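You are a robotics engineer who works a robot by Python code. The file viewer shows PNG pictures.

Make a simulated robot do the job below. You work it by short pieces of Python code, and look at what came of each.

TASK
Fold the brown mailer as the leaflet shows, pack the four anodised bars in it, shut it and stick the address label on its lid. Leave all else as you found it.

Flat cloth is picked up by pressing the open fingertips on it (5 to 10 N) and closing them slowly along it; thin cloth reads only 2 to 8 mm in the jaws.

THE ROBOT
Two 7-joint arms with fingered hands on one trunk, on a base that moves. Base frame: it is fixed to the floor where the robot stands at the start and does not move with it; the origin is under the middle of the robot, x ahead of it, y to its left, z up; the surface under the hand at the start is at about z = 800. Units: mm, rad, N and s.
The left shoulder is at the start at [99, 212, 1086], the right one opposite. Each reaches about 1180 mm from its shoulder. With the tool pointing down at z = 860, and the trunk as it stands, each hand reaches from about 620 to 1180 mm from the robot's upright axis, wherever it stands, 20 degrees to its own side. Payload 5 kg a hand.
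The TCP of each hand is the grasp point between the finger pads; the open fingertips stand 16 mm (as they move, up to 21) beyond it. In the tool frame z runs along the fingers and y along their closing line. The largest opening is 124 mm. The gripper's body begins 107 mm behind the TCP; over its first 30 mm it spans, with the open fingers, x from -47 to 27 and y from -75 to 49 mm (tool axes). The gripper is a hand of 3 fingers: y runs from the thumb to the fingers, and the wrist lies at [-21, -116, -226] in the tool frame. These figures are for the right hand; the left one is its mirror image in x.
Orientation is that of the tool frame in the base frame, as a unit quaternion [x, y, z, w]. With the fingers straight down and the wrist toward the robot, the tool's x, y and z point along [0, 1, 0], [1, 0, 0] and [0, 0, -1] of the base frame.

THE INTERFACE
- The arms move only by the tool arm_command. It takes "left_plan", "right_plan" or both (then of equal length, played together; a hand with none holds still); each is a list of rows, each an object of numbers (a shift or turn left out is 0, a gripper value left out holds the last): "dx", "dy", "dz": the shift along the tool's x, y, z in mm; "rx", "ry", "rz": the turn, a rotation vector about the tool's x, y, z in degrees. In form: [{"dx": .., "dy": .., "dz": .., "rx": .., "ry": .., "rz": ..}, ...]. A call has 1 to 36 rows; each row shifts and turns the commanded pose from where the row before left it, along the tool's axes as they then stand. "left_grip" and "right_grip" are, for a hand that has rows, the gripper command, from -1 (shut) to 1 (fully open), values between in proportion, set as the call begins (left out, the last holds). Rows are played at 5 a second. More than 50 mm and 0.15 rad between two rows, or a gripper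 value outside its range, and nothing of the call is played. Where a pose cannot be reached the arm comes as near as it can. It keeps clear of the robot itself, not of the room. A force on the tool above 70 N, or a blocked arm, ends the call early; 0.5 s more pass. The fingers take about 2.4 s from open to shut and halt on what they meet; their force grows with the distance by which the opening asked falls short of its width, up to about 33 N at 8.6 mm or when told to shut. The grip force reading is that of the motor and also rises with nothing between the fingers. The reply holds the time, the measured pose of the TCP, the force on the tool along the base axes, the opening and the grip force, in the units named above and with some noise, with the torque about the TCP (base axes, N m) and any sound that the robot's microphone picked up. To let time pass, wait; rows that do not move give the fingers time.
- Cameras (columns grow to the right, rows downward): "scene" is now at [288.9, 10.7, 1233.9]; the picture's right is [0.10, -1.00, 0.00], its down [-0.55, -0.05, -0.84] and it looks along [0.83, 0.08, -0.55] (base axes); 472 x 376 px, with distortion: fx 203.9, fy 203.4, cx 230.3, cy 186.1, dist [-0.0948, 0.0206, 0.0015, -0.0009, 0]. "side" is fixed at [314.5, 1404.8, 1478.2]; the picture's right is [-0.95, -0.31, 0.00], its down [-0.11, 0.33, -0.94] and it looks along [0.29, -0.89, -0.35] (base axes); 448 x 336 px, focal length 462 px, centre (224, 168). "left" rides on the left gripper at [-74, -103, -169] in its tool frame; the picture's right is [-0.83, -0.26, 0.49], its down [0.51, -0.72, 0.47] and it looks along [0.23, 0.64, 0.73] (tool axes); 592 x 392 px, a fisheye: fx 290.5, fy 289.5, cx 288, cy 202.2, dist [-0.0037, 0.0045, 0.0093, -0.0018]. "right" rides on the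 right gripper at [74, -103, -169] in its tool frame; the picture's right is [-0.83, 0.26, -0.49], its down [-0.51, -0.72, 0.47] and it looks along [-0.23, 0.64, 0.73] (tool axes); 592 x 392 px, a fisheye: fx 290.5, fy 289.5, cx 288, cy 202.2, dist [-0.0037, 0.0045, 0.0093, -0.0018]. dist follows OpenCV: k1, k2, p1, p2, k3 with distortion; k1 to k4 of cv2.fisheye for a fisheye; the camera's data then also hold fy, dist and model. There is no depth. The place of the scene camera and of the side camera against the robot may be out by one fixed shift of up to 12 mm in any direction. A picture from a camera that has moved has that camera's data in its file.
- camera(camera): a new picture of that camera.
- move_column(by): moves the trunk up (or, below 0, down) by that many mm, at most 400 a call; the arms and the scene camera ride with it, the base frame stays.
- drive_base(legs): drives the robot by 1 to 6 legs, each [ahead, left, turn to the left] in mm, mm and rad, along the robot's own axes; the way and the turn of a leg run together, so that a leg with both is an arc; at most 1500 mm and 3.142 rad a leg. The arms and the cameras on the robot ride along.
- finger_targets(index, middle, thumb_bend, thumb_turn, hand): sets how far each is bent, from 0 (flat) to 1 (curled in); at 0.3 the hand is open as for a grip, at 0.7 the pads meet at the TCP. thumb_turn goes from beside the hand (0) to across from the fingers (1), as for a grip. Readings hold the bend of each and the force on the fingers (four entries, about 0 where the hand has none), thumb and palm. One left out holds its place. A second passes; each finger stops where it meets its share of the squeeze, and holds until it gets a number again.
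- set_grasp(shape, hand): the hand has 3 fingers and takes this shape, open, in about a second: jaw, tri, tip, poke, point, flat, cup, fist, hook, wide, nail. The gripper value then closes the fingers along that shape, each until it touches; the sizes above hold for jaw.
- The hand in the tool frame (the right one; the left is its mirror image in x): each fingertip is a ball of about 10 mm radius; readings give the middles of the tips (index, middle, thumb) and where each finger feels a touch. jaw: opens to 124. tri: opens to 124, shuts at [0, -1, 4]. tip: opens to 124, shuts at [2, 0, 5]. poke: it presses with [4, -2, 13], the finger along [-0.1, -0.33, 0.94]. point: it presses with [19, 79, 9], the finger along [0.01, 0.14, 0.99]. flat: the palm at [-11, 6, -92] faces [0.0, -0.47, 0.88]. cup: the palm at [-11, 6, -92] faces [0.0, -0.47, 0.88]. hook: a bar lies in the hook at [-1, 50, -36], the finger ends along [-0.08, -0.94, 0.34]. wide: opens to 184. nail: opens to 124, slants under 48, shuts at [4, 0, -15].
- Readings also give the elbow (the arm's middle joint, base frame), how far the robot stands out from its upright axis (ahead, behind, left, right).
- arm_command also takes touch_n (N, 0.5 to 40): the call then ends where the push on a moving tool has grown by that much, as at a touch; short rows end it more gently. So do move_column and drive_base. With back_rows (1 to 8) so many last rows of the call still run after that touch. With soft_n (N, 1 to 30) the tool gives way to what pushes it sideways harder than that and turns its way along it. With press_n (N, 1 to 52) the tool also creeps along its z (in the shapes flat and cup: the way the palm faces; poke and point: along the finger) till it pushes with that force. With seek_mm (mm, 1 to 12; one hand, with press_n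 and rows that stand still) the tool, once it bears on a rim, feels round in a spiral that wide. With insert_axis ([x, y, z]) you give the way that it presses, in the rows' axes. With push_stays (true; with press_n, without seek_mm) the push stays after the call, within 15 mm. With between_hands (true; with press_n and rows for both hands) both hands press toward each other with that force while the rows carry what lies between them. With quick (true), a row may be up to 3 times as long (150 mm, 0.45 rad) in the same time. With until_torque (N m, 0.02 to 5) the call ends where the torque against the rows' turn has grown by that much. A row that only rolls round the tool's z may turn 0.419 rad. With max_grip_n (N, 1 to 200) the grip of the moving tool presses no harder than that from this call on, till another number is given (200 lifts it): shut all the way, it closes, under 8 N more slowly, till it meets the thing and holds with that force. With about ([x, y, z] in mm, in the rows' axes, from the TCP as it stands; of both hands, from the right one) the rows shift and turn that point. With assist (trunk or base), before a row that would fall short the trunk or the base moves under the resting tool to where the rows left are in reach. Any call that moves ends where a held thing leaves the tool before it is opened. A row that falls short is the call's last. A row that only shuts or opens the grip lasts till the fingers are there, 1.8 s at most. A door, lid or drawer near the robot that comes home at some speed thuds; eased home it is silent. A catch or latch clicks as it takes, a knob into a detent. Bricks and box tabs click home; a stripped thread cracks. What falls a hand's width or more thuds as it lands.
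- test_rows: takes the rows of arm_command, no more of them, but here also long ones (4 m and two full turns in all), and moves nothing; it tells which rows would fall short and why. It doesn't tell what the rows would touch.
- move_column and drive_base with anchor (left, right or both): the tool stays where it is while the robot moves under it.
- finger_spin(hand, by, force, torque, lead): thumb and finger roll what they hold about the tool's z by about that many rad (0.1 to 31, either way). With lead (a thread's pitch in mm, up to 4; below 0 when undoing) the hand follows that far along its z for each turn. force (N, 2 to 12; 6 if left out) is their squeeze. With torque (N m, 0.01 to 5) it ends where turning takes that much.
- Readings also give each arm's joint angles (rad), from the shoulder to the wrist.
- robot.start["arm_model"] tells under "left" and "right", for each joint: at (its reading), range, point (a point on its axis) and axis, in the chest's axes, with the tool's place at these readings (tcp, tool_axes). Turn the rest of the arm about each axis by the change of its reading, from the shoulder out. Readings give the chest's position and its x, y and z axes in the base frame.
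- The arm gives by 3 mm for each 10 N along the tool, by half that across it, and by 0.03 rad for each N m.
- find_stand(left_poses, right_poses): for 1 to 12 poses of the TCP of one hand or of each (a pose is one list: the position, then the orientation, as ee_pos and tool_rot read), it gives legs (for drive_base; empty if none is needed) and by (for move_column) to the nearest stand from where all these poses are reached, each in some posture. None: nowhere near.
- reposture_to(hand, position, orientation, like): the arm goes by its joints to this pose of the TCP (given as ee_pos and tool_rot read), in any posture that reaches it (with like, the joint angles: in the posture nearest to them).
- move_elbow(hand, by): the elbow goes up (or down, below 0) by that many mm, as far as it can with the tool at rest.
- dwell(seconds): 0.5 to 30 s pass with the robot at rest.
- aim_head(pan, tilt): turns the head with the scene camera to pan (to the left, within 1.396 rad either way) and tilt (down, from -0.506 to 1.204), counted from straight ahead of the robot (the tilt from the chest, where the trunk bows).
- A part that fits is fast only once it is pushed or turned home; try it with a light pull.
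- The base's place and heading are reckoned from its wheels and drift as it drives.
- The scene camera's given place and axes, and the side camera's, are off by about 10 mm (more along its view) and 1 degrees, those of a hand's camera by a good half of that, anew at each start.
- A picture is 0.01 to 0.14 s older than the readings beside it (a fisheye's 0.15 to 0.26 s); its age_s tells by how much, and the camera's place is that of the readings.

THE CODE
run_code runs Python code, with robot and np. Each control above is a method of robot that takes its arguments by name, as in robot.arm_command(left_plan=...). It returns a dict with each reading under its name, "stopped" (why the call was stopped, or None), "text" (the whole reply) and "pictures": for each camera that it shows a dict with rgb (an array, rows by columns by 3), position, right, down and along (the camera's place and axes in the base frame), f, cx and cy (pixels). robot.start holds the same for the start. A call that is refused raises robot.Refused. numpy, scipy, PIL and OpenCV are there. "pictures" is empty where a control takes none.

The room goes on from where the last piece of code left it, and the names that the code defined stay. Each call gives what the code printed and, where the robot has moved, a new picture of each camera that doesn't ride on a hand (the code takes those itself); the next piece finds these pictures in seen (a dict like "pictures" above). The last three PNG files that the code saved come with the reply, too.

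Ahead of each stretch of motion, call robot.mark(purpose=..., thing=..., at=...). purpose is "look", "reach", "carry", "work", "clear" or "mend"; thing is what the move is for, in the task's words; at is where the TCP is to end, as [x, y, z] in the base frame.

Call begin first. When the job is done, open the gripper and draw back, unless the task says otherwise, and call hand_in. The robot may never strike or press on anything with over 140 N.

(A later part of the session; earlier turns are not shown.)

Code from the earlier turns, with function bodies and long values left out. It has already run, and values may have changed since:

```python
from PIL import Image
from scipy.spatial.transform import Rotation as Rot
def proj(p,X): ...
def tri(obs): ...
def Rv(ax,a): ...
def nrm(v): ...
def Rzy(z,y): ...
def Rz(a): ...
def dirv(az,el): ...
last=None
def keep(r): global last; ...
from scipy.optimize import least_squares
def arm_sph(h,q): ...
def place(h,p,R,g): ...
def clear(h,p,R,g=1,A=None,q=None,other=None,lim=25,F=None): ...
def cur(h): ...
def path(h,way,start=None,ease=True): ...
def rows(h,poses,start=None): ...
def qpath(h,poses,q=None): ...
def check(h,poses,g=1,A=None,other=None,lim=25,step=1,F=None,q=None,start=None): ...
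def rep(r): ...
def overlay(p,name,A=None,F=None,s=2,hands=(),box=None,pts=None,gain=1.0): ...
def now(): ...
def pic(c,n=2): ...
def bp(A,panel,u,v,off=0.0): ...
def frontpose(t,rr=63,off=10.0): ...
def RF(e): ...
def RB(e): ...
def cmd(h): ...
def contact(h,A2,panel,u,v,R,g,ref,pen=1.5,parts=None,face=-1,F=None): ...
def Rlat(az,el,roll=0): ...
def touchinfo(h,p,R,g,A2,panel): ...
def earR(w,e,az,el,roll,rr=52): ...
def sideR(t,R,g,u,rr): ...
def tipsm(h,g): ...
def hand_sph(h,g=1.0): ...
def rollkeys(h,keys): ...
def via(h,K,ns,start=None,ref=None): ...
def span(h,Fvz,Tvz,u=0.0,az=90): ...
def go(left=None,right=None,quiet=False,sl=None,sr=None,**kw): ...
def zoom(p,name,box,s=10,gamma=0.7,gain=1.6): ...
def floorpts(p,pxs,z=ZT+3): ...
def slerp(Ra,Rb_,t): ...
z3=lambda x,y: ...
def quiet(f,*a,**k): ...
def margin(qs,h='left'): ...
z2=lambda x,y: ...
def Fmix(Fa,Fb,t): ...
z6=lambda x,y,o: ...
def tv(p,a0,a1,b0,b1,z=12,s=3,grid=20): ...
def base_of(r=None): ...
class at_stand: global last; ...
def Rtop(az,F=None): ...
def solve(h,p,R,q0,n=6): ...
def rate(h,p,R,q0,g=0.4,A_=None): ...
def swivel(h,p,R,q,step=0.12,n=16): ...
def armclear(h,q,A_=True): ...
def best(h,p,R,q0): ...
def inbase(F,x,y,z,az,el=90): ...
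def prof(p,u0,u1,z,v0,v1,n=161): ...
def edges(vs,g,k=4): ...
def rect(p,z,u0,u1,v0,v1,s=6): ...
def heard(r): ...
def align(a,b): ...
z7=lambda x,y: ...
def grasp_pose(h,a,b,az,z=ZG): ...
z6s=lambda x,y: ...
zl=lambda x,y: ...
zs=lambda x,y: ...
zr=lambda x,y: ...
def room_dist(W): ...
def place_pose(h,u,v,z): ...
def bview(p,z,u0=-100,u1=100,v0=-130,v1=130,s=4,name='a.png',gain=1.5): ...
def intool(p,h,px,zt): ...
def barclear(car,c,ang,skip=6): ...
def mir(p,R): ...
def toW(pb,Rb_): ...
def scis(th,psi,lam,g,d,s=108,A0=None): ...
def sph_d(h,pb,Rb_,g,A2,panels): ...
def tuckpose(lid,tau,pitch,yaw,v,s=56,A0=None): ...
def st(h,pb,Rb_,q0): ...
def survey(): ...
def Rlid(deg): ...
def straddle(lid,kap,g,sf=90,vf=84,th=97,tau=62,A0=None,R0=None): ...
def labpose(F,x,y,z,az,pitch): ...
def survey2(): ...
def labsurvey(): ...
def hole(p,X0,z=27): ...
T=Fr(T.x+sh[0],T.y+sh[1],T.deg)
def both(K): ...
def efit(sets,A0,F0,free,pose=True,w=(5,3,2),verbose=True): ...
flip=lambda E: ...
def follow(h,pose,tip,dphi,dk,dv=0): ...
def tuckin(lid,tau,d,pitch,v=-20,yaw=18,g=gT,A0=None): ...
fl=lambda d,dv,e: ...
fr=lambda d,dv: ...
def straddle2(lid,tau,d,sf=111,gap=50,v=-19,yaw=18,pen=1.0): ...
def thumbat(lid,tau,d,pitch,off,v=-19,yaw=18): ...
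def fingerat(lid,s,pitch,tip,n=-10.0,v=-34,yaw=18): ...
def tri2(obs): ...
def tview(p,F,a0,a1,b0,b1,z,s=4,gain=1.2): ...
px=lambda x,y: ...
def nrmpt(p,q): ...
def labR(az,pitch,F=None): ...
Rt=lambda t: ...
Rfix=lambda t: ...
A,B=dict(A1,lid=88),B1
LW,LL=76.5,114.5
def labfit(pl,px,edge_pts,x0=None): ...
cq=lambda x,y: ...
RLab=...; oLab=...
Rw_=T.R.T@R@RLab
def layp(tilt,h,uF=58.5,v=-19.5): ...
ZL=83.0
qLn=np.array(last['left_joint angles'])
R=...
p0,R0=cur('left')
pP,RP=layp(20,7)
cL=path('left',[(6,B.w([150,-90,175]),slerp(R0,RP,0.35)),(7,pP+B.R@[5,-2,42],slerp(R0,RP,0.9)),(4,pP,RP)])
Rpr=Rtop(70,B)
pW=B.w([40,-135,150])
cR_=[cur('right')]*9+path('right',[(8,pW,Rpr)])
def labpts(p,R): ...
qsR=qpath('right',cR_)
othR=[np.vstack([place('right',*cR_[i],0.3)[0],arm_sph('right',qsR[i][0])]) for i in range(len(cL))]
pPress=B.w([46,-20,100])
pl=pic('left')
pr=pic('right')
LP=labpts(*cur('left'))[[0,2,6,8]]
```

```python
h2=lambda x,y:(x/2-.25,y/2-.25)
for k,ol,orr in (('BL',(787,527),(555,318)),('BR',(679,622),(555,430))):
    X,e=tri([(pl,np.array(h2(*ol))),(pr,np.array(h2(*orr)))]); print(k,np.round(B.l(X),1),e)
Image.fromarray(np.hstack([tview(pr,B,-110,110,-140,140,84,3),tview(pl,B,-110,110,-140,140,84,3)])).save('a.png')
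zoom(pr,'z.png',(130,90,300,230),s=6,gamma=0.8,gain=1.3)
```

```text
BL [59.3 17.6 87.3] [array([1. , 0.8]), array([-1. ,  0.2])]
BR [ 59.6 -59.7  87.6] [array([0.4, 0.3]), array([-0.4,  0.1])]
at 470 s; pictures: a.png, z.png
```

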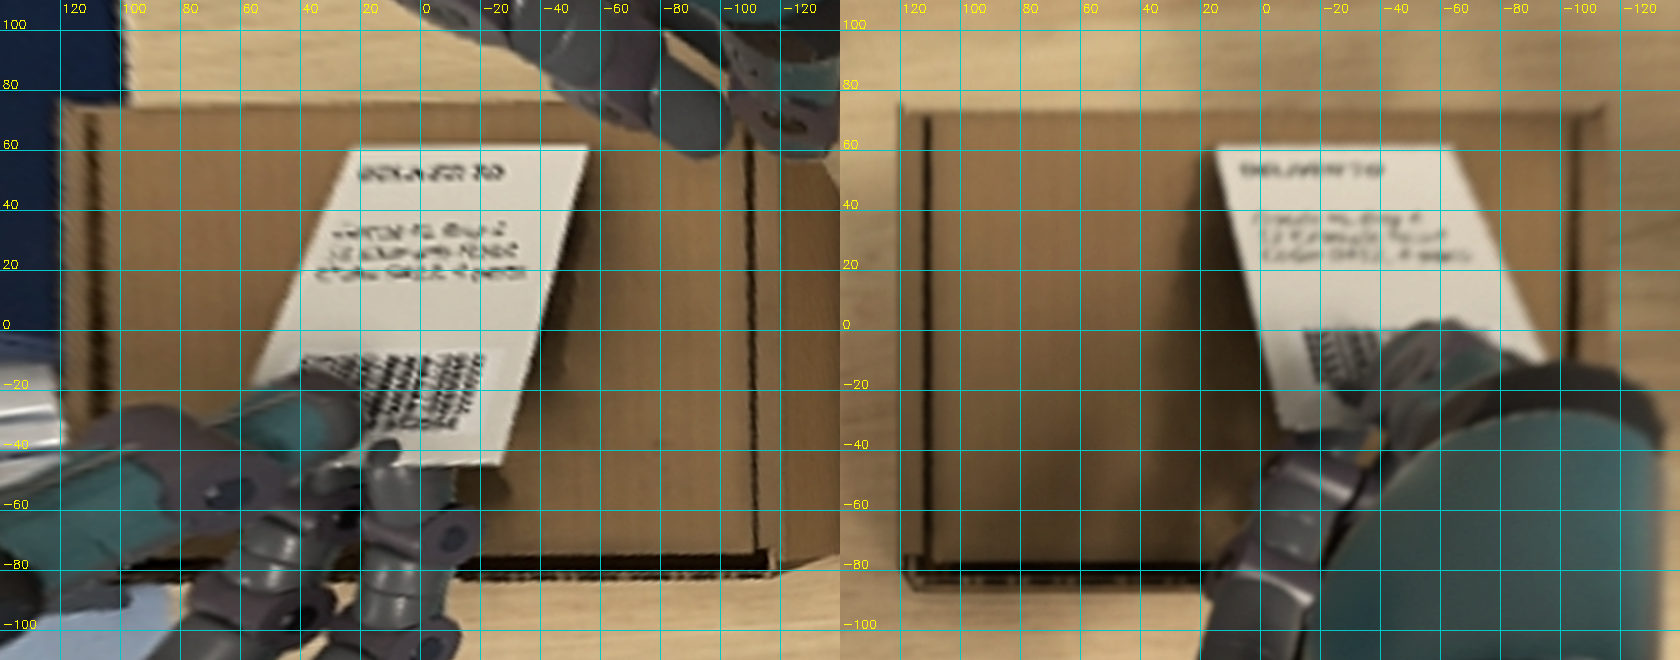

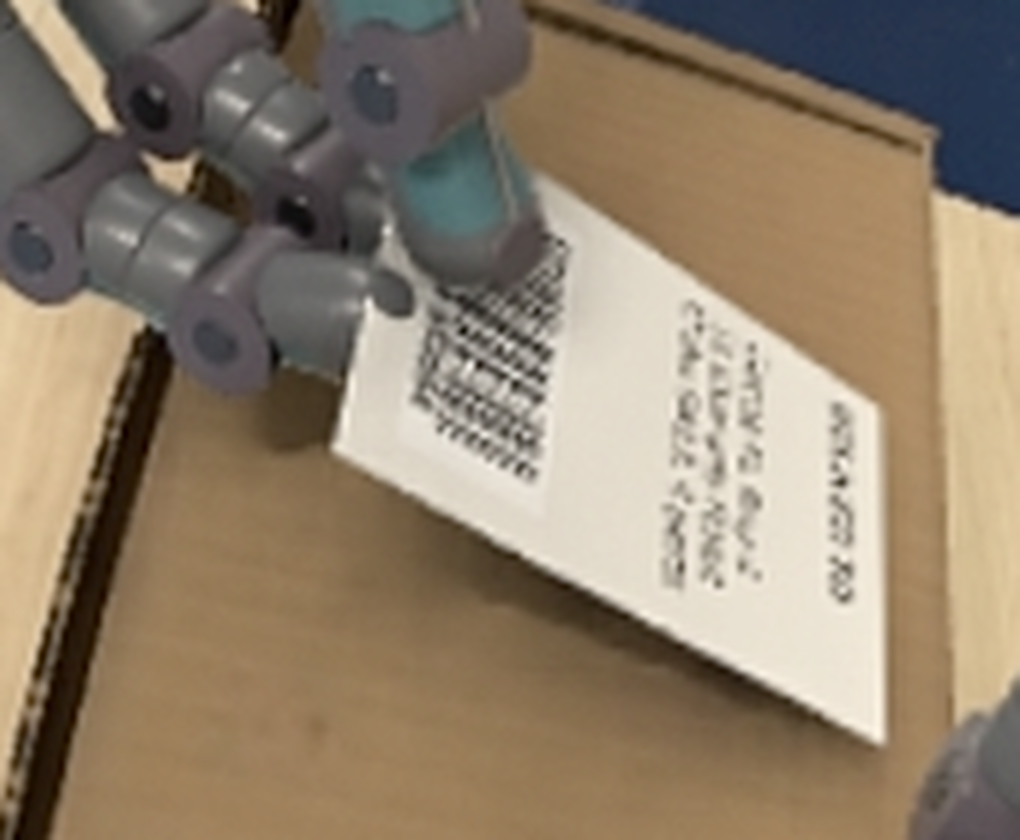

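```python
pL2=pP+B.R@[-3.5,1.5,-3.0]
mL=path('left',[(3,pL2,RP)],start=(pP,RP))
pPin=B.w([37,-20,116])
mR=path('right',[(4,B.w([39,-50,142]),Rpr),(3,pPin,Rpr)])
robot.mark(purpose='work',thing='address label',at=(pPin-[0,0,8]).tolist())
r=go(left=mL,right=mR,sl=(pP,RP))
r=go(right=[(pPin-[0,0,z],Rpr) for z in (3,5,6,6,6,6)],sr=(pPin,Rpr),press_n=3,push_stays=True)
pl=pic('left'); pr=pic('right')
overlay(pl,'l.png',None,s=3,gain=1.2,box=(180,100,480,380)); overlay(pr,'r.png',None,s=3,gain=1.2,box=(100,100,400,380))
```

```text
t 472.5 stopped: None
  left tcp(B) [-48.4 -13.1 123.2] tips [[-44, -5, 116], [-53, -28, 118], [-40, -15, 131]] F [-0.6 -0.5  0. ] ff [5.7, 3.4, 0.1, 0.0, 9.0, 0.0] gap 0.7 q [1.94, 0.78, -1.96, 2.29, 0.81, -1.14, -1.65]
  right tcp(B) [ 36.  -20.7 116.5] tips [[32, -7, 112], [55, -16, 112], [32, -32, 114]] F [-0.6  0.4  0.3] ff [0.0, 0.1, 0.0, 0.1, 0.0, 0.0] gap 3.3 q [1.4, 0.47, -1.11, 1.67, 1.29, -1.16, -0.33]
  > left_touch: [[-8.8, -0.9, 3.0], [15.6, -1.9, 3.3], [0.0, -2.0, 3.7]]
  > left joints allow a turn about the tool's z of: [1.745, -3.142]
  > right joints allow a turn about the tool's z of: [2.967, -2.793]
t 474.0 stopped: None
  left tcp(B) [-48.5 -13.  122.9] tips [[-46, -4, 114], [-53, -28, 118], [-42, -14, 131]] F [ 0.2  0.1 -1.9] ff [6.3, 3.2, 0.0, 0.0, 8.7, 0.0] gap 0.7 q [1.94, 0.78, -1.96, 2.29, 0.81, -1.14, -1.65]
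  right tcp(B) [ 37.4 -19.7 109.6] tips [[33, -6, 105], [56, -15, 105], [33, -31, 106]] F [-0.   0.3  4.6] ff [0.0, 0.0, 0.0, 0.1, 3.5, 0.0] gap 1.3 q [1.4, 0.47, -1.12, 1.66, 1.28, -1.16, -0.34]
  > left_mean force: [0.26, -0.12, -1.34]
  > left_touch: [[-9.9, -1.8, 2.7], [13.9, -2.2, 2.8], [0.2, -2.9, 3.6]]
  > right_mean force: [0.44, -0.68, 4.08]
  > right_still pressing with: 3
  > right_touch: [-, -, [4.3, -15.7, 17.4]]
  > right joints allow a turn about the tool's z of: [1.92, -2.793]
at 474 s; pictures: scene, side, l.png, r.png
```

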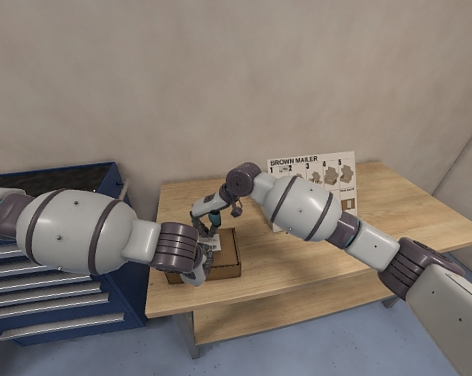

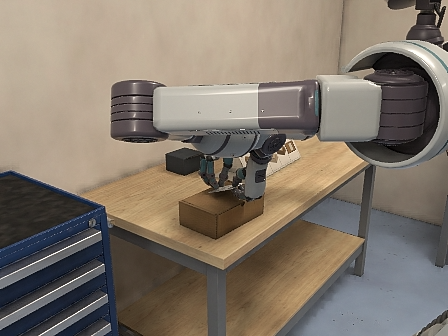

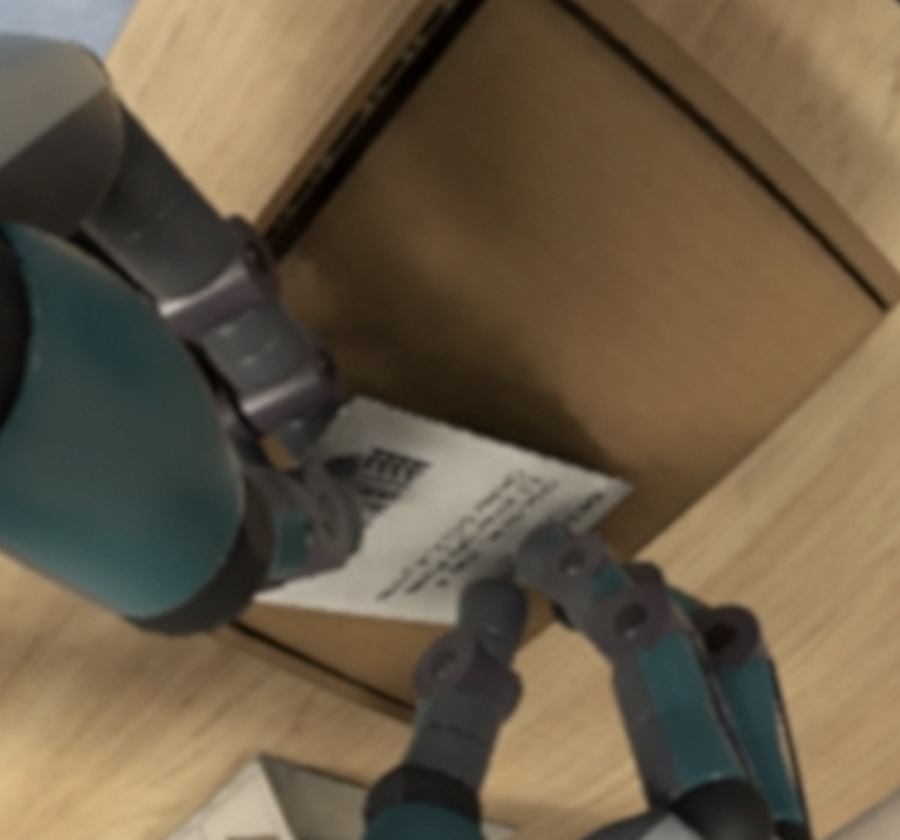

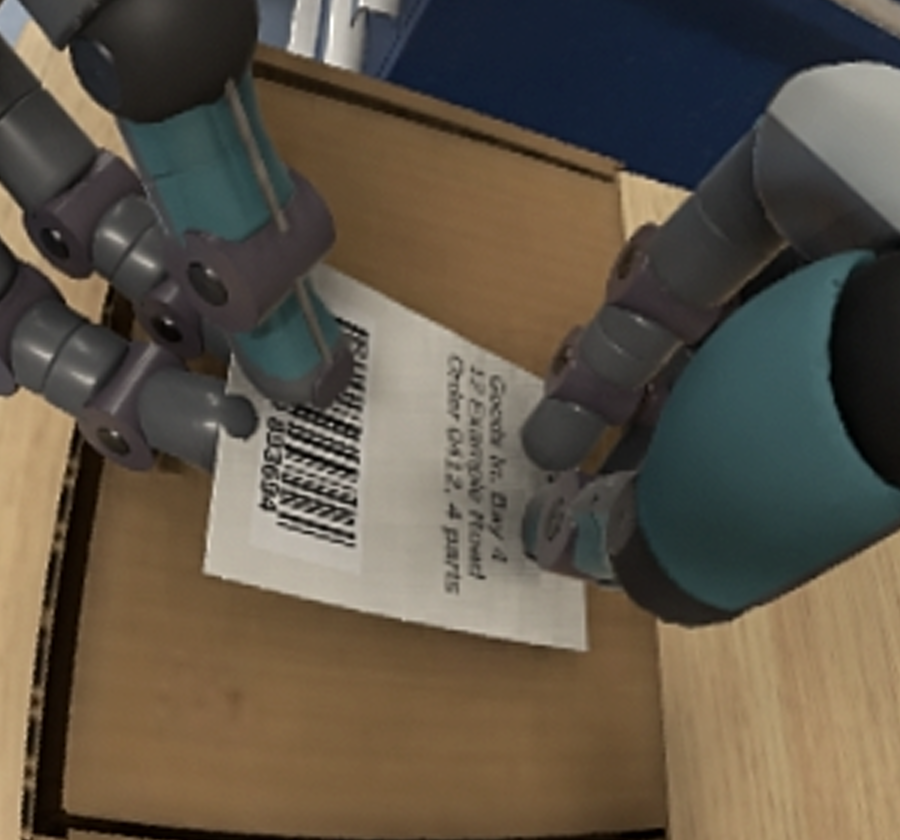

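```python
mL=[(pL2,RP)]+[(pL2+B.R@[-x,0.25*x,z],RP) for x,z in ((1,0),(6,-1),(12,-2),(18,-3),(25,-3),(35,0),(50,8))]
check('left',mL,12/124,A,None,lim=6,start=(pL2,RP))
robot.mark(purpose='clear',thing='address label',at=mL[-1][0].tolist())
r=go(left=mL,sl=(pL2,RP),left_grip=12/92-1)
pl=pic('left'); pr=pic('right')
overlay(pl,'l.png',None,s=3,gain=1.2,box=(180,100,480,380)); overlay(pr,'r.png',None,s=3,gain=1.2,box=(100,100,400,380))
Image.fromarray(np.hstack([tview(pr,B,-110,110,-140,140,84,3),tview(pl,B,-110,110,-140,140,84,3)])).save('a.png')
```

```text
left 8 rows, max (np.float64(17.4), np.float64(0.0))
   0 ['front:idx:4', 'lid:idx:5', 'tuck:idx:5']  
   1 ['front:idx:4', 'lid:idx:5', 'tuck:idx:5']  
   2 ['front:idx:3', 'lid:idx:5', 'tuck:idx:5']  
   3 ['front:idx:3', 'lid:idx:5', 'tuck:idx:5']  
   4 ['front:idx:3']  
   5 ['front:idx:4']  
   q end [ 1.93  0.81 -1.97  2.41  0.76 -1.21 -1.58] elbow [  7. 288. 462.]
t 477.0 stopped: None
  left tcp(B) [-97.7   1.7 131.3] tips [[-97, 10, 116], [-105, -13, 117], [-88, -1, 144]] F [ 0.1 -0.1  0.4] ff [0.0, 0.0, 0.0, 0.1, 0.1, 0.0] gap 13.5 q [1.93, 0.81, -1.97, 2.41, 0.76, -1.2, -1.58]
  right tcp(B) [ 36.5 -20.6 104.1] tips [[32, -7, 99], [55, -16, 99], [31, -31, 100]] F [-0.5 -0.1 -0.1] ff [0.0, 0.1, 0.0, 0.0, 0.0, 0.0] gap 2.4 q [1.39, 0.47, -1.12, 1.66, 1.28, -1.15, -0.34]
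  > right_still pressing with: 3
  > left joints allow a turn about the tool's z of: [1.571, -3.142]
at 477 s; pictures: scene, side, l.png, r.png, a.png
```

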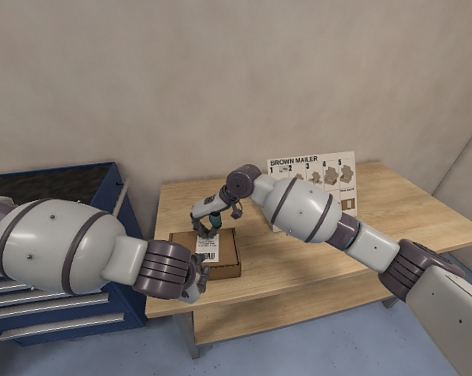

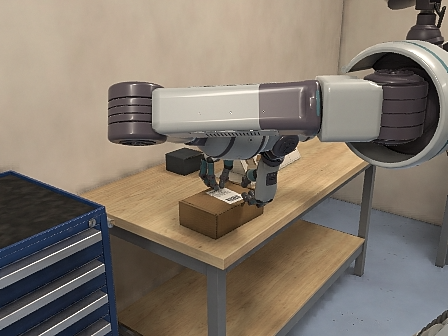

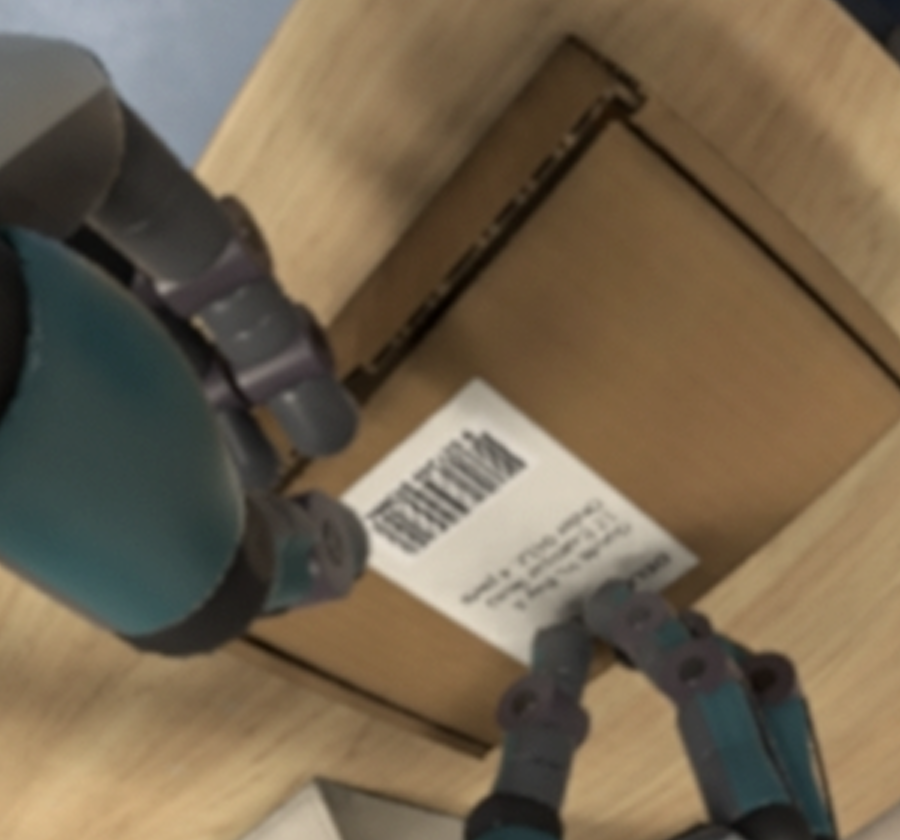

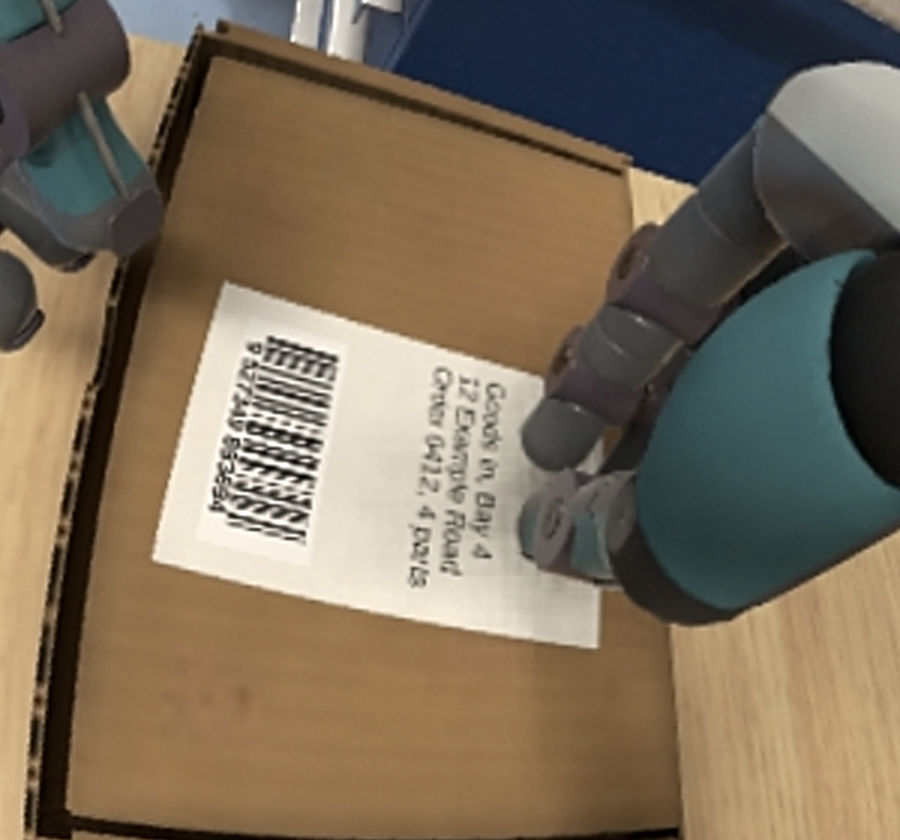

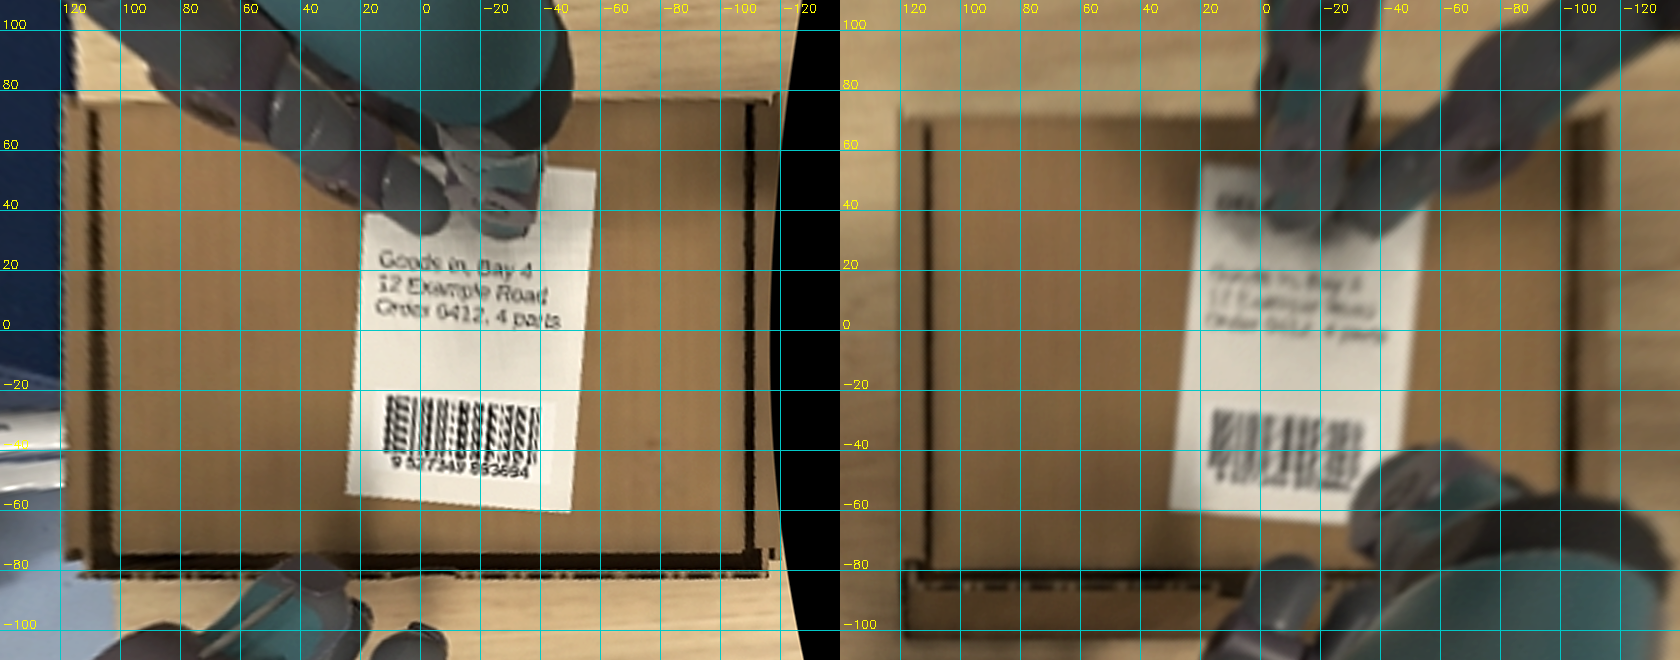

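```python
pL,RL=cur('left'); pR,RR0=cur('right')
RLr=Rz(np.radians(-22))@RL
rest=(B.w([-55,215,205]),RLr)
oL=path('left',[(3,pL+B.R@[0,55,28],slerp(RL,RLr,0.3)),(5,*rest)])
qe=check('left',oL,0.6,A,None,lim=30)
gP=40/124
Rn=B.R@Rv([0,1,0],np.radians(-6))@Rv([1,0,0],np.radians(-10))@Rzy([0,0,-1],dirv(78,0))
tp=tipsm('right',gP); print(np.round(tp@(B.R.T@Rn).T,1))
tipI=np.array([9,30.5,5.0])
def idxat(u,v,z): return B.w([u,v,z])-Rn@tipI,Rn
mR=path('right',[(2,pR+[0,0,12],None),(6,*idxat(-42,-13,101))])
check('right',mR,gP,A,[place('left',*k,0.6)[0] for k in oL],lim=25)
```

```text
left 8 rows, max (np.float64(44.7), np.float64(0.07))
   0 ['front:idx_tip:14', 'lid:idx_tip:25', 'tuck:idx_tip:25']  j4 near limit
   1 ['front:idx_tip:20', 'lid:idx_tip:29', 'tuck:idx_tip:29']  j4 near limit
   2 ['front:idx_tip:27']  j4 near limit
   3 []  j4 near limit
   4 []  j4 near limit
   q end [ 2.26  1.47 -2.08  2.32  1.39 -0.93 -2.89] elbow [-233.  485.  493.]
[[ -0.8  29.  -12.8]
 [ 22.9  24.   -9.5]
 [ -6.3 -30.6  -1.3]]
right 8 rows, max (np.float64(19.4), np.float64(0.06))
   0 ['back:mid_tip:12', 'lid:thb_tip:4']  
   1 ['back:mid_tip:17', 'lid:thb_tip:10']  
   2 ['back:mid_tip:20', 'lid:thb_tip:9']  
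   3 ['lid:thb_tip:9']  
   4 ['lid:idx_tip:9']  
   5 ['lid:idx_tip:7']  
   6 ['lid:idx_tip:5']  
   7 ['lid:idx_tip:5', 'tuck:thb_tip:24']  
   q end [ 1.42  0.55 -1.2   1.92  1.15 -1.26 -0.29] elbow [-161. -669.  277.]
at 477 s; pictures: none, as the robot has not moved
```

```python
RLr=Rz(np.radians(-14))@RL; rest=(B.w([-30,215,205]),RLr)
oL=path('left',[(3,pL+B.R@[14,55,32],slerp(RL,RLr,0.3)),(5,*rest)])
check('left',oL,0.6,A,[place('right',*k,gP)[0] for k in mR],lim=22)
robot.mark(purpose='reach',thing='address label',at=idxat(-42,-13,95)[0].tolist())
r=go(left=oL,right=mR,left_grip=80/92-1,right_grip=40/62-1)
s0=mR[-1]
r=go(right=[(s0[0]-[0,0,z],Rn) for z in (3,6,9)],sr=s0,touch_n=1.5)
pr=pic('right'); Image.fromarray(tview(pr,B,-110,110,-140,140,84,3)).save('a.png')
```

```text
left 8 rows, max (np.float64(45.0), np.float64(0.045))
   0 ['front:idx_tip:12']  j4 near limit
   1 ['front:idx_tip:16']  j4 near limit
   2 []  j4 near limit
   3 []  j4 near limit
   q end [ 2.23  1.42 -2.06  2.3   1.31 -0.93 -2.67] elbow [-208.  475.  498.]
t 479.1 stopped: None
  left tcp(B) [-30.7 214.7 204.7] tips [[-42, 230, 159], [-56, 211, 160], [-9, 203, 248]] F [ 0.8 -0.2  0.4] ff [0.1, 0.0, 0.0, 0.1, 0.0, 0.0] gap 75.0 q [2.16, 1.42, -1.99, 2.3, 1.29, -0.94, -2.67]
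  right tcp(B) [-40.3 -43.3 108.7] tips [[-42, -14, 99], [-18, -20, 103], [-48, -73, 109]] F [-0.7  0.4 -1. ] ff [0.1, 0.1, 0.1, 0.0, 0.0, 0.0] gap 38.6 q [1.4, 0.55, -1.19, 1.92, 1.14, -1.26, -0.29]
  > left joints allow a turn about the tool's z of: [1.571, -1.571]
  > right joints allow a turn about the tool's z of: [1.745, -2.967]
t 480.5 stopped: stopped in row 3 (right hand): the force on the tool changed by as much as was asked; the commanded pose now lies on the row's line, as far along as the tool got
  left tcp(B) [-31.2 215.  204.5] tips [[-43, 230, 159], [-56, 211, 159], [-9, 203, 248]] F [-0.2 -0.3 -0.5] ff [0.0, 0.1, 0.1, 0.1, 0.1, 0.1] gap 75.0 q [2.16, 1.42, -1.99, 2.3, 1.29, -0.94, -2.67]
  right tcp(B) [-40.1 -42.4 101.5] tips [[-42, -13, 91], [-18, -19, 95], [-48, -73, 102]] F [-0.4 -1.1  0. ] ff [0.9, 0.0, 0.1, 0.0, 0.1, 0.0] gap 40.1 q [1.39, 0.55, -1.2, 1.91, 1.13, -1.25, -0.29]
  > right_touch: [[14.0, 29.4, 16.3], -, -]
  > right joints allow a turn about the tool's z of: [1.745, -2.967]
  > stopped in row 3 (right hand): the force on the tool changed by as much as was asked; the commanded pose now lies on the row's line, as far along as the tool got
at 481 s; pictures: scene, side, a.png
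```

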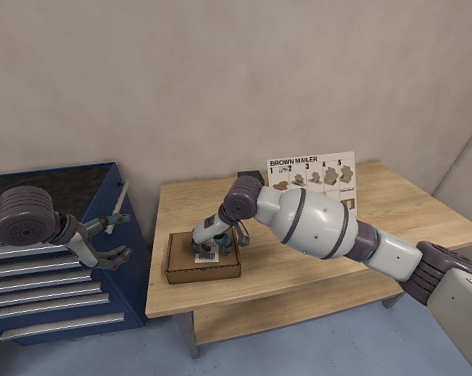

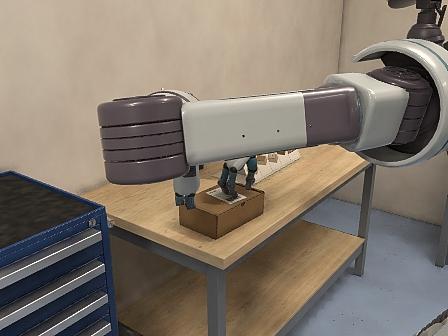

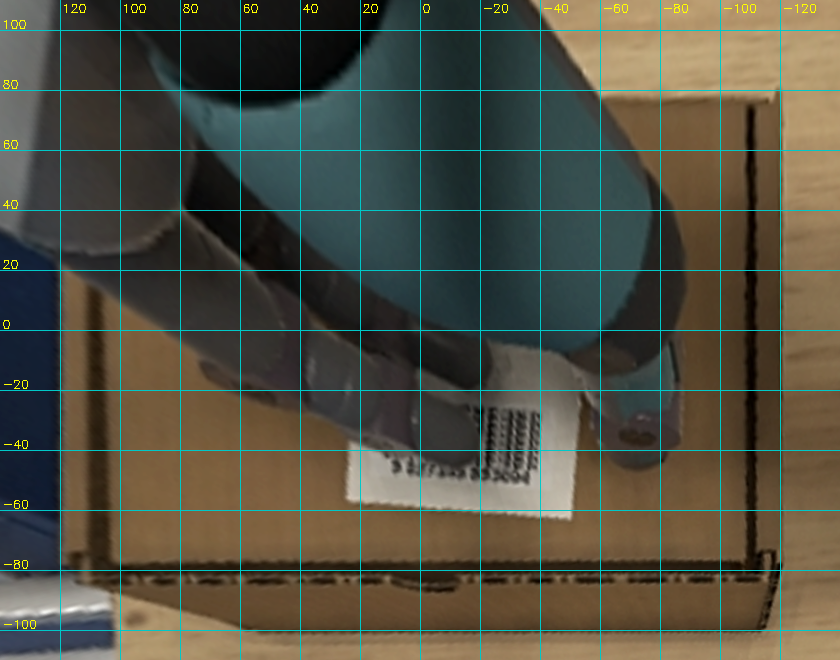

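```python
p0,R0=cur('right')
robot.mark(purpose='work',thing='address label',at=(p0+B.R@[0,-8,-0.6]).tolist())
r=go(right=[(p0+B.R@[0,-y,-0.6],R0) for y in (0.5,3,6,8.5)],sr=(p0,R0))
pr=pic('right'); Image.fromarray(tview(pr,B,-110,110,-140,140,81,4)).save('a.png')
pl=pic('left'); overlay(pl,'l.png',None,s=2,gain=1.2)
```

```text
t 481.8 stopped: None
  left tcp(B) [-31.2 215.  204.4] tips [[-43, 230, 159], [-56, 211, 159], [-9, 203, 248]] F [-0.2 -0.2 -0.8] ff [0.1, 0.0, 0.0, 0.0, 0.1, 0.0] gap 75.0 q [2.16, 1.42, -1.99, 2.3, 1.29, -0.94, -2.67]
  right tcp(B) [-41.1 -52.2 101.7] tips [[-42, -23, 92], [-19, -29, 96], [-49, -82, 102]] F [-0.4  0.2  0.9] ff [0.9, 0.0, 0.1, 0.0, 0.1, 0.0] gap 40.2 q [1.39, 0.57, -1.19, 1.92, 1.14, -1.25, -0.3]
  > right_touch: [[13.8, 30.9, 16.3], -, -]
  > right joints allow a turn about the tool's z of: [1.745, -2.967]
at 482 s; pictures: scene, side, a.png, l.png
```

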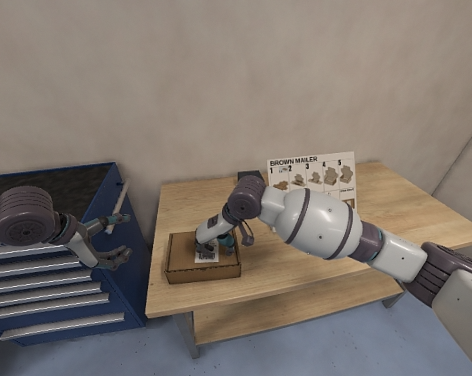

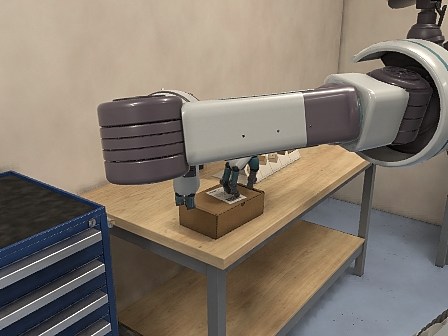

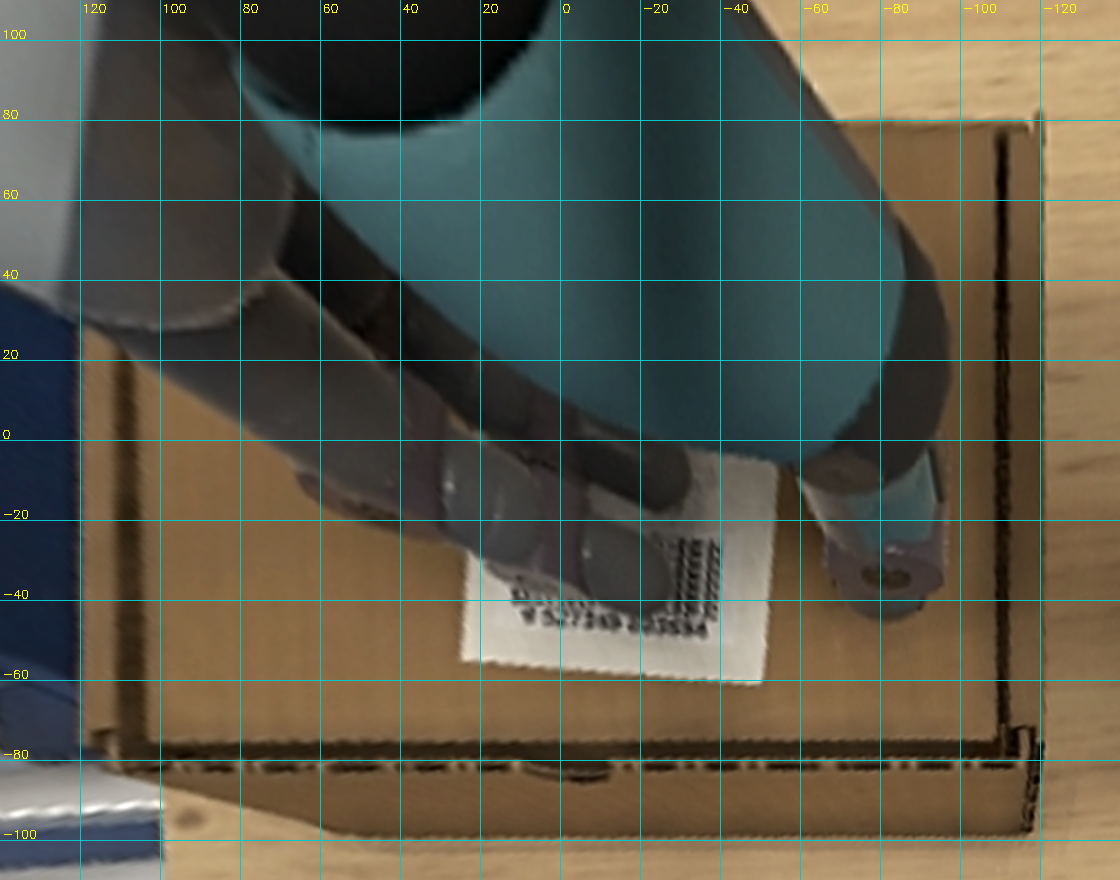

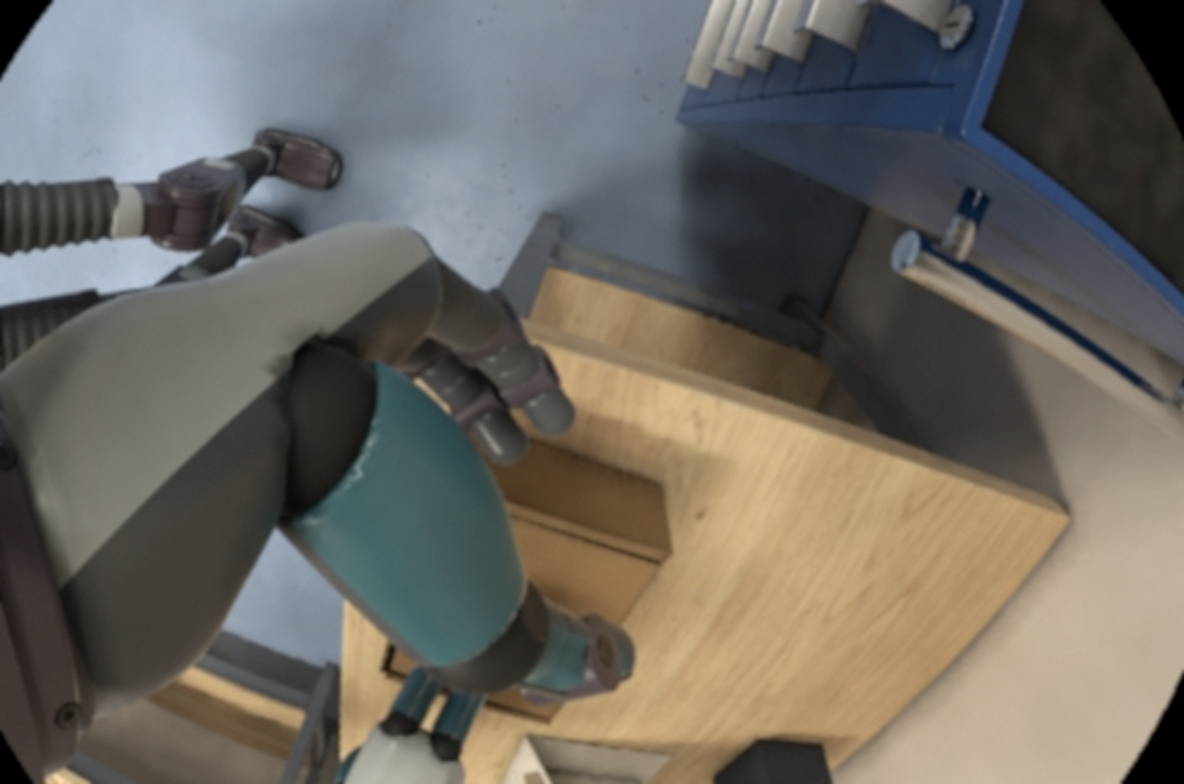

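```python
Rf=Rtop(86,B); p0,R0=cur('right')
pS=B.w([-41,-12,101])
mR=path('right',[(2,(p0+pS)/2+[0,0,6],slerp(R0,Rf,0.5)),(2,pS,Rf)])
robot.mark(purpose='work',thing='address label',at=B.w([32,-17,97]).tolist())
r=go(right=mR,quiet=True)
r=go(right=[(pS-[0,0,z],Rf) for z in (2,4,6,7,7,7,7)],sr=(pS,Rf),press_n=10)
p1,_=cmd('right')
r=keep(robot.arm_command(right_plan=rows('right',[(p1+B.R@[x,-0.06*x,0],Rf) for x in (4,9,15)],(p1,Rf)),press_n=8)); rep(r)
pr=pic('right'); Image.fromarray(tview(pr,B,-110,110,-140,140,81,4)).save('a.png')
```

```text
t 484.7 stopped: None
  left tcp(B) [-31.4 214.6 205.3] tips [[-43, 230, 160], [-56, 210, 160], [-10, 203, 248]] F [0.4 0.5 0.2] ff [0.1, 0.1, 0.0, 0.1, 0.1, 0.0] gap 75.0 q [2.16, 1.42, -1.99, 2.3, 1.29, -0.94, -2.67]
  right tcp(B) [-41.4 -12.4  96. ] tips [[-48, 17, 91], [-23, 15, 92], [-43, -43, 92]] F [0.3 0.3 9.5] ff [5.0, 3.1, 0.0, 0.0, 2.0, 0.0] gap 39.3 q [1.35, 0.5, -1.14, 1.78, 1.4, -1.2, -0.55]
  > left_mean force: [-0.28, -0.03, 0.22]
  > right_mean force: [-0.03, -0.16, 11.19]
  > right_touch: [[13.9, 30.6, 16.6], [-22.6, 26.0, 14.7], [4.7, -35.2, 16.0]]
  > right joints allow a turn about the tool's z of: [1.92, -2.793]
t 485.9 stopped: None
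  left tcp(B) [-31.7 214.9 205.6] tips [[-43, 230, 160], [-56, 211, 160], [-10, 203, 249]] F [ 1.2 -0.9  1.2] ff [0.0, 0.0, 0.0, 0.0, 0.0, 0.0] gap 75.0 q [2.16, 1.42, -1.99, 2.3, 1.29, -0.94, -2.66]
  right tcp(B) [-27.5 -12.4  96.4] tips [[-35, 18, 92], [-11, 17, 92], [-29, -43, 93]] F [-2.5 -0.1  7.8] ff [0.0, 8.6, 0.0, 0.1, 0.1, 0.0] gap 41.1 q [1.36, 0.49, -1.13, 1.74, 1.41, -1.21, -0.58]
  > right_touch: [-, [-21.0, 27.0, 16.1], -]
  > right joints allow a turn about the tool's z of: [2.094, -2.618]
at 486 s; pictures: scene, side, a.png
```

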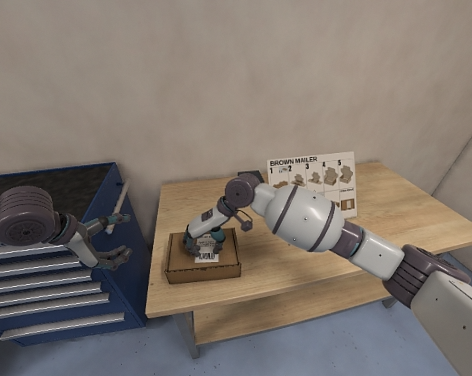

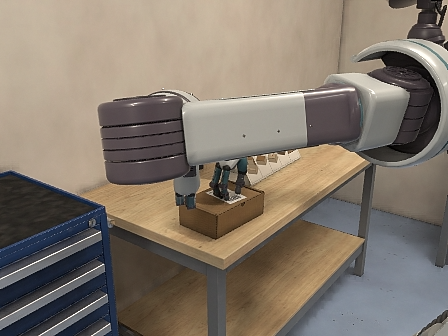

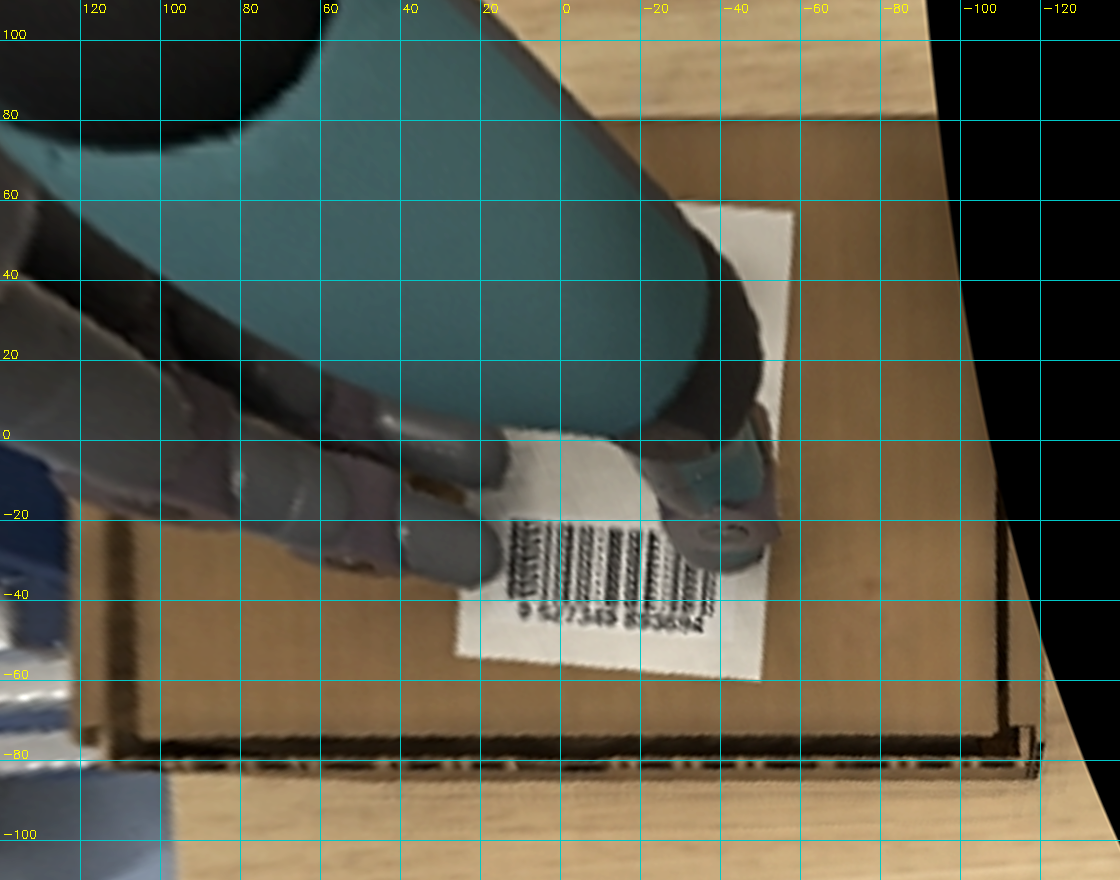

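```python
Rg2=B.R@Rv([1,0,0],np.radians(1.5))@Rv([0,1,0],np.radians(-1.5))@B.R.T@Rf
p1,_=cmd('right'); z1=B.l(p1)[2]
st1=[(B.w([u,v,z1]),Rg2) for u,v in ((-20,-14),(-8,-15),(5,-16),(18,-17),(29,-18),(33,-18),(33,-18))]
r=keep(robot.arm_command(right_plan=rows('right',st1,(p1,Rf)),press_n=10)); rep(r)
p1,_=cmd('right'); z1=B.l(p1)[2]
Rg3=B.R@Rv([1,0,0],np.radians(-4))@Rv([0,1,0],np.radians(-1.5))@B.R.T@Rf
st2=[(B.w([u,v,z1+1.5]),Rg3) for u,v in ((33,-28),(31,-41),(22,-48),(8,-47),(-6,-46),(-20,-45),(-33,-44),(-39,-44),(-39,-44))]
robot.mark(purpose='work',thing='address label',at=st2[-1][0].tolist())
r=keep(robot.arm_command(right_plan=rows('right',st2,(p1,Rg2)),press_n=10)); rep(r)
pr=pic('right'); Image.fromarray(tview(pr,B,-110,110,-140,140,81,4)).save('a.png')
```

```text
t 487.7 stopped: None
  left tcp(B) [-31.8 214.9 205.7] tips [[-43, 230, 160], [-57, 211, 160], [-10, 203, 249]] F [ 0.7 -0.3  0.5] ff [0.0, 0.0, 0.0, 0.1, 0.0, 0.0] gap 75.0 q [2.16, 1.42, -1.99, 2.3, 1.29, -0.94, -2.67]
  right tcp(B) [ 33.2 -18.7  97.2] tips [[27, 12, 93], [50, 10, 93], [31, -49, 92]] F [-3.5  1.2 10.1] ff [0.3, 0.1, 0.1, 0.0, 10.3, 0.1] gap 38.5 q [1.4, 0.43, -1.11, 1.57, 1.44, -1.22, -0.69]
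  > right_touch: [[14.2, 30.7, 16.8], -, [4.7, -35.8, 15.6]]
  > right joints allow a turn about the tool's z of: [2.269, -2.443]
t 490.1 stopped: None
  left tcp(B) [-31.3 214.6 205.2] tips [[-43, 230, 159], [-56, 210, 160], [-10, 203, 248]] F [-0.3  0.3  0.2] ff [0.1, 0.0, 0.1, 0.1, 0.0, 0.0] gap 75.0 q [2.16, 1.42, -1.99, 2.3, 1.29, -0.94, -2.67]
  right tcp(B) [-37.  -44.4  96.3] tips [[-44, -16, 89], [-20, -17, 91], [-39, -74, 94]] F [ 3.9 -1.8 11. ] ff [10.4, 0.0, 0.0, 0.0, 0.1, 0.0] gap 38.5 q [1.36, 0.54, -1.13, 1.8, 1.36, -1.25, -0.55]
  > right_touch: [[13.1, 29.1, 16.1], -, -]
  > right joints allow a turn about the tool's z of: [1.92, -2.793]
at 490 s; pictures: scene, side, a.png
```

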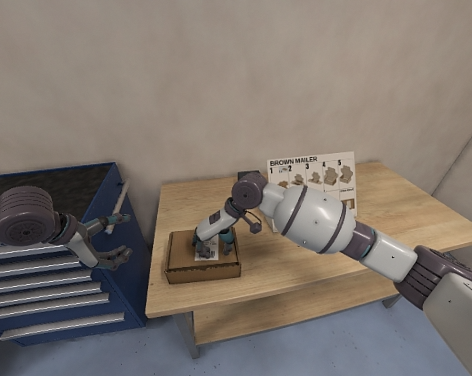

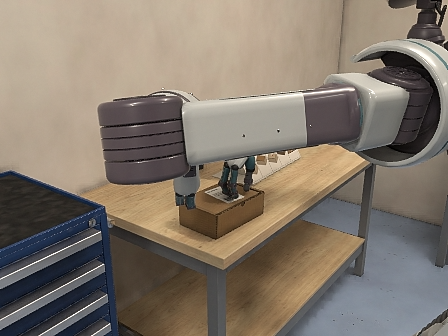

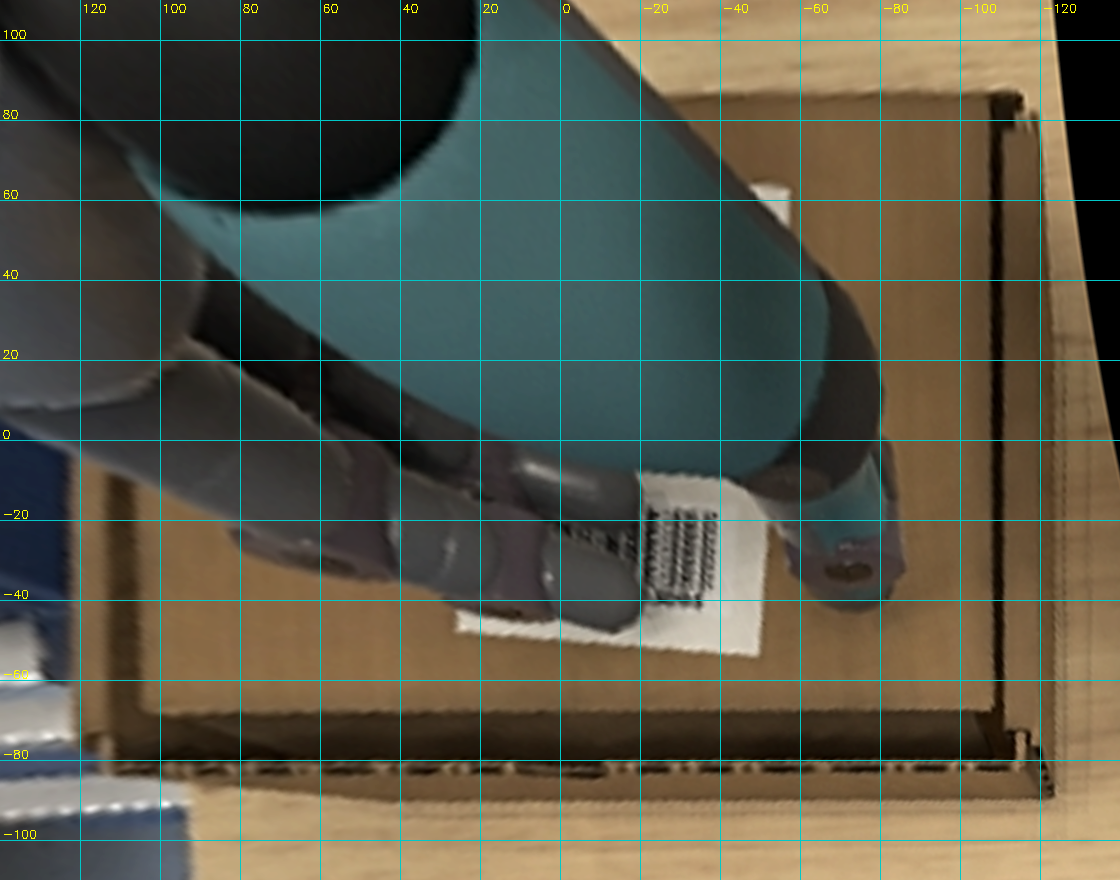

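```python
ps=pic('scene',4); sd=pic('side',4); pl=pic('left')
zoom(sd,'z.png',(170,170,280,245),s=10,gamma=0.9,gain=1.3)
overlay(pr,'r.png',None,s=2,gain=1.3); zoom(pl,'l.png',(170,200,380,392),s=5,gamma=0.9,gain=1.3)
```

```text
at 490 s; pictures: z.png, r.png, l.png
```

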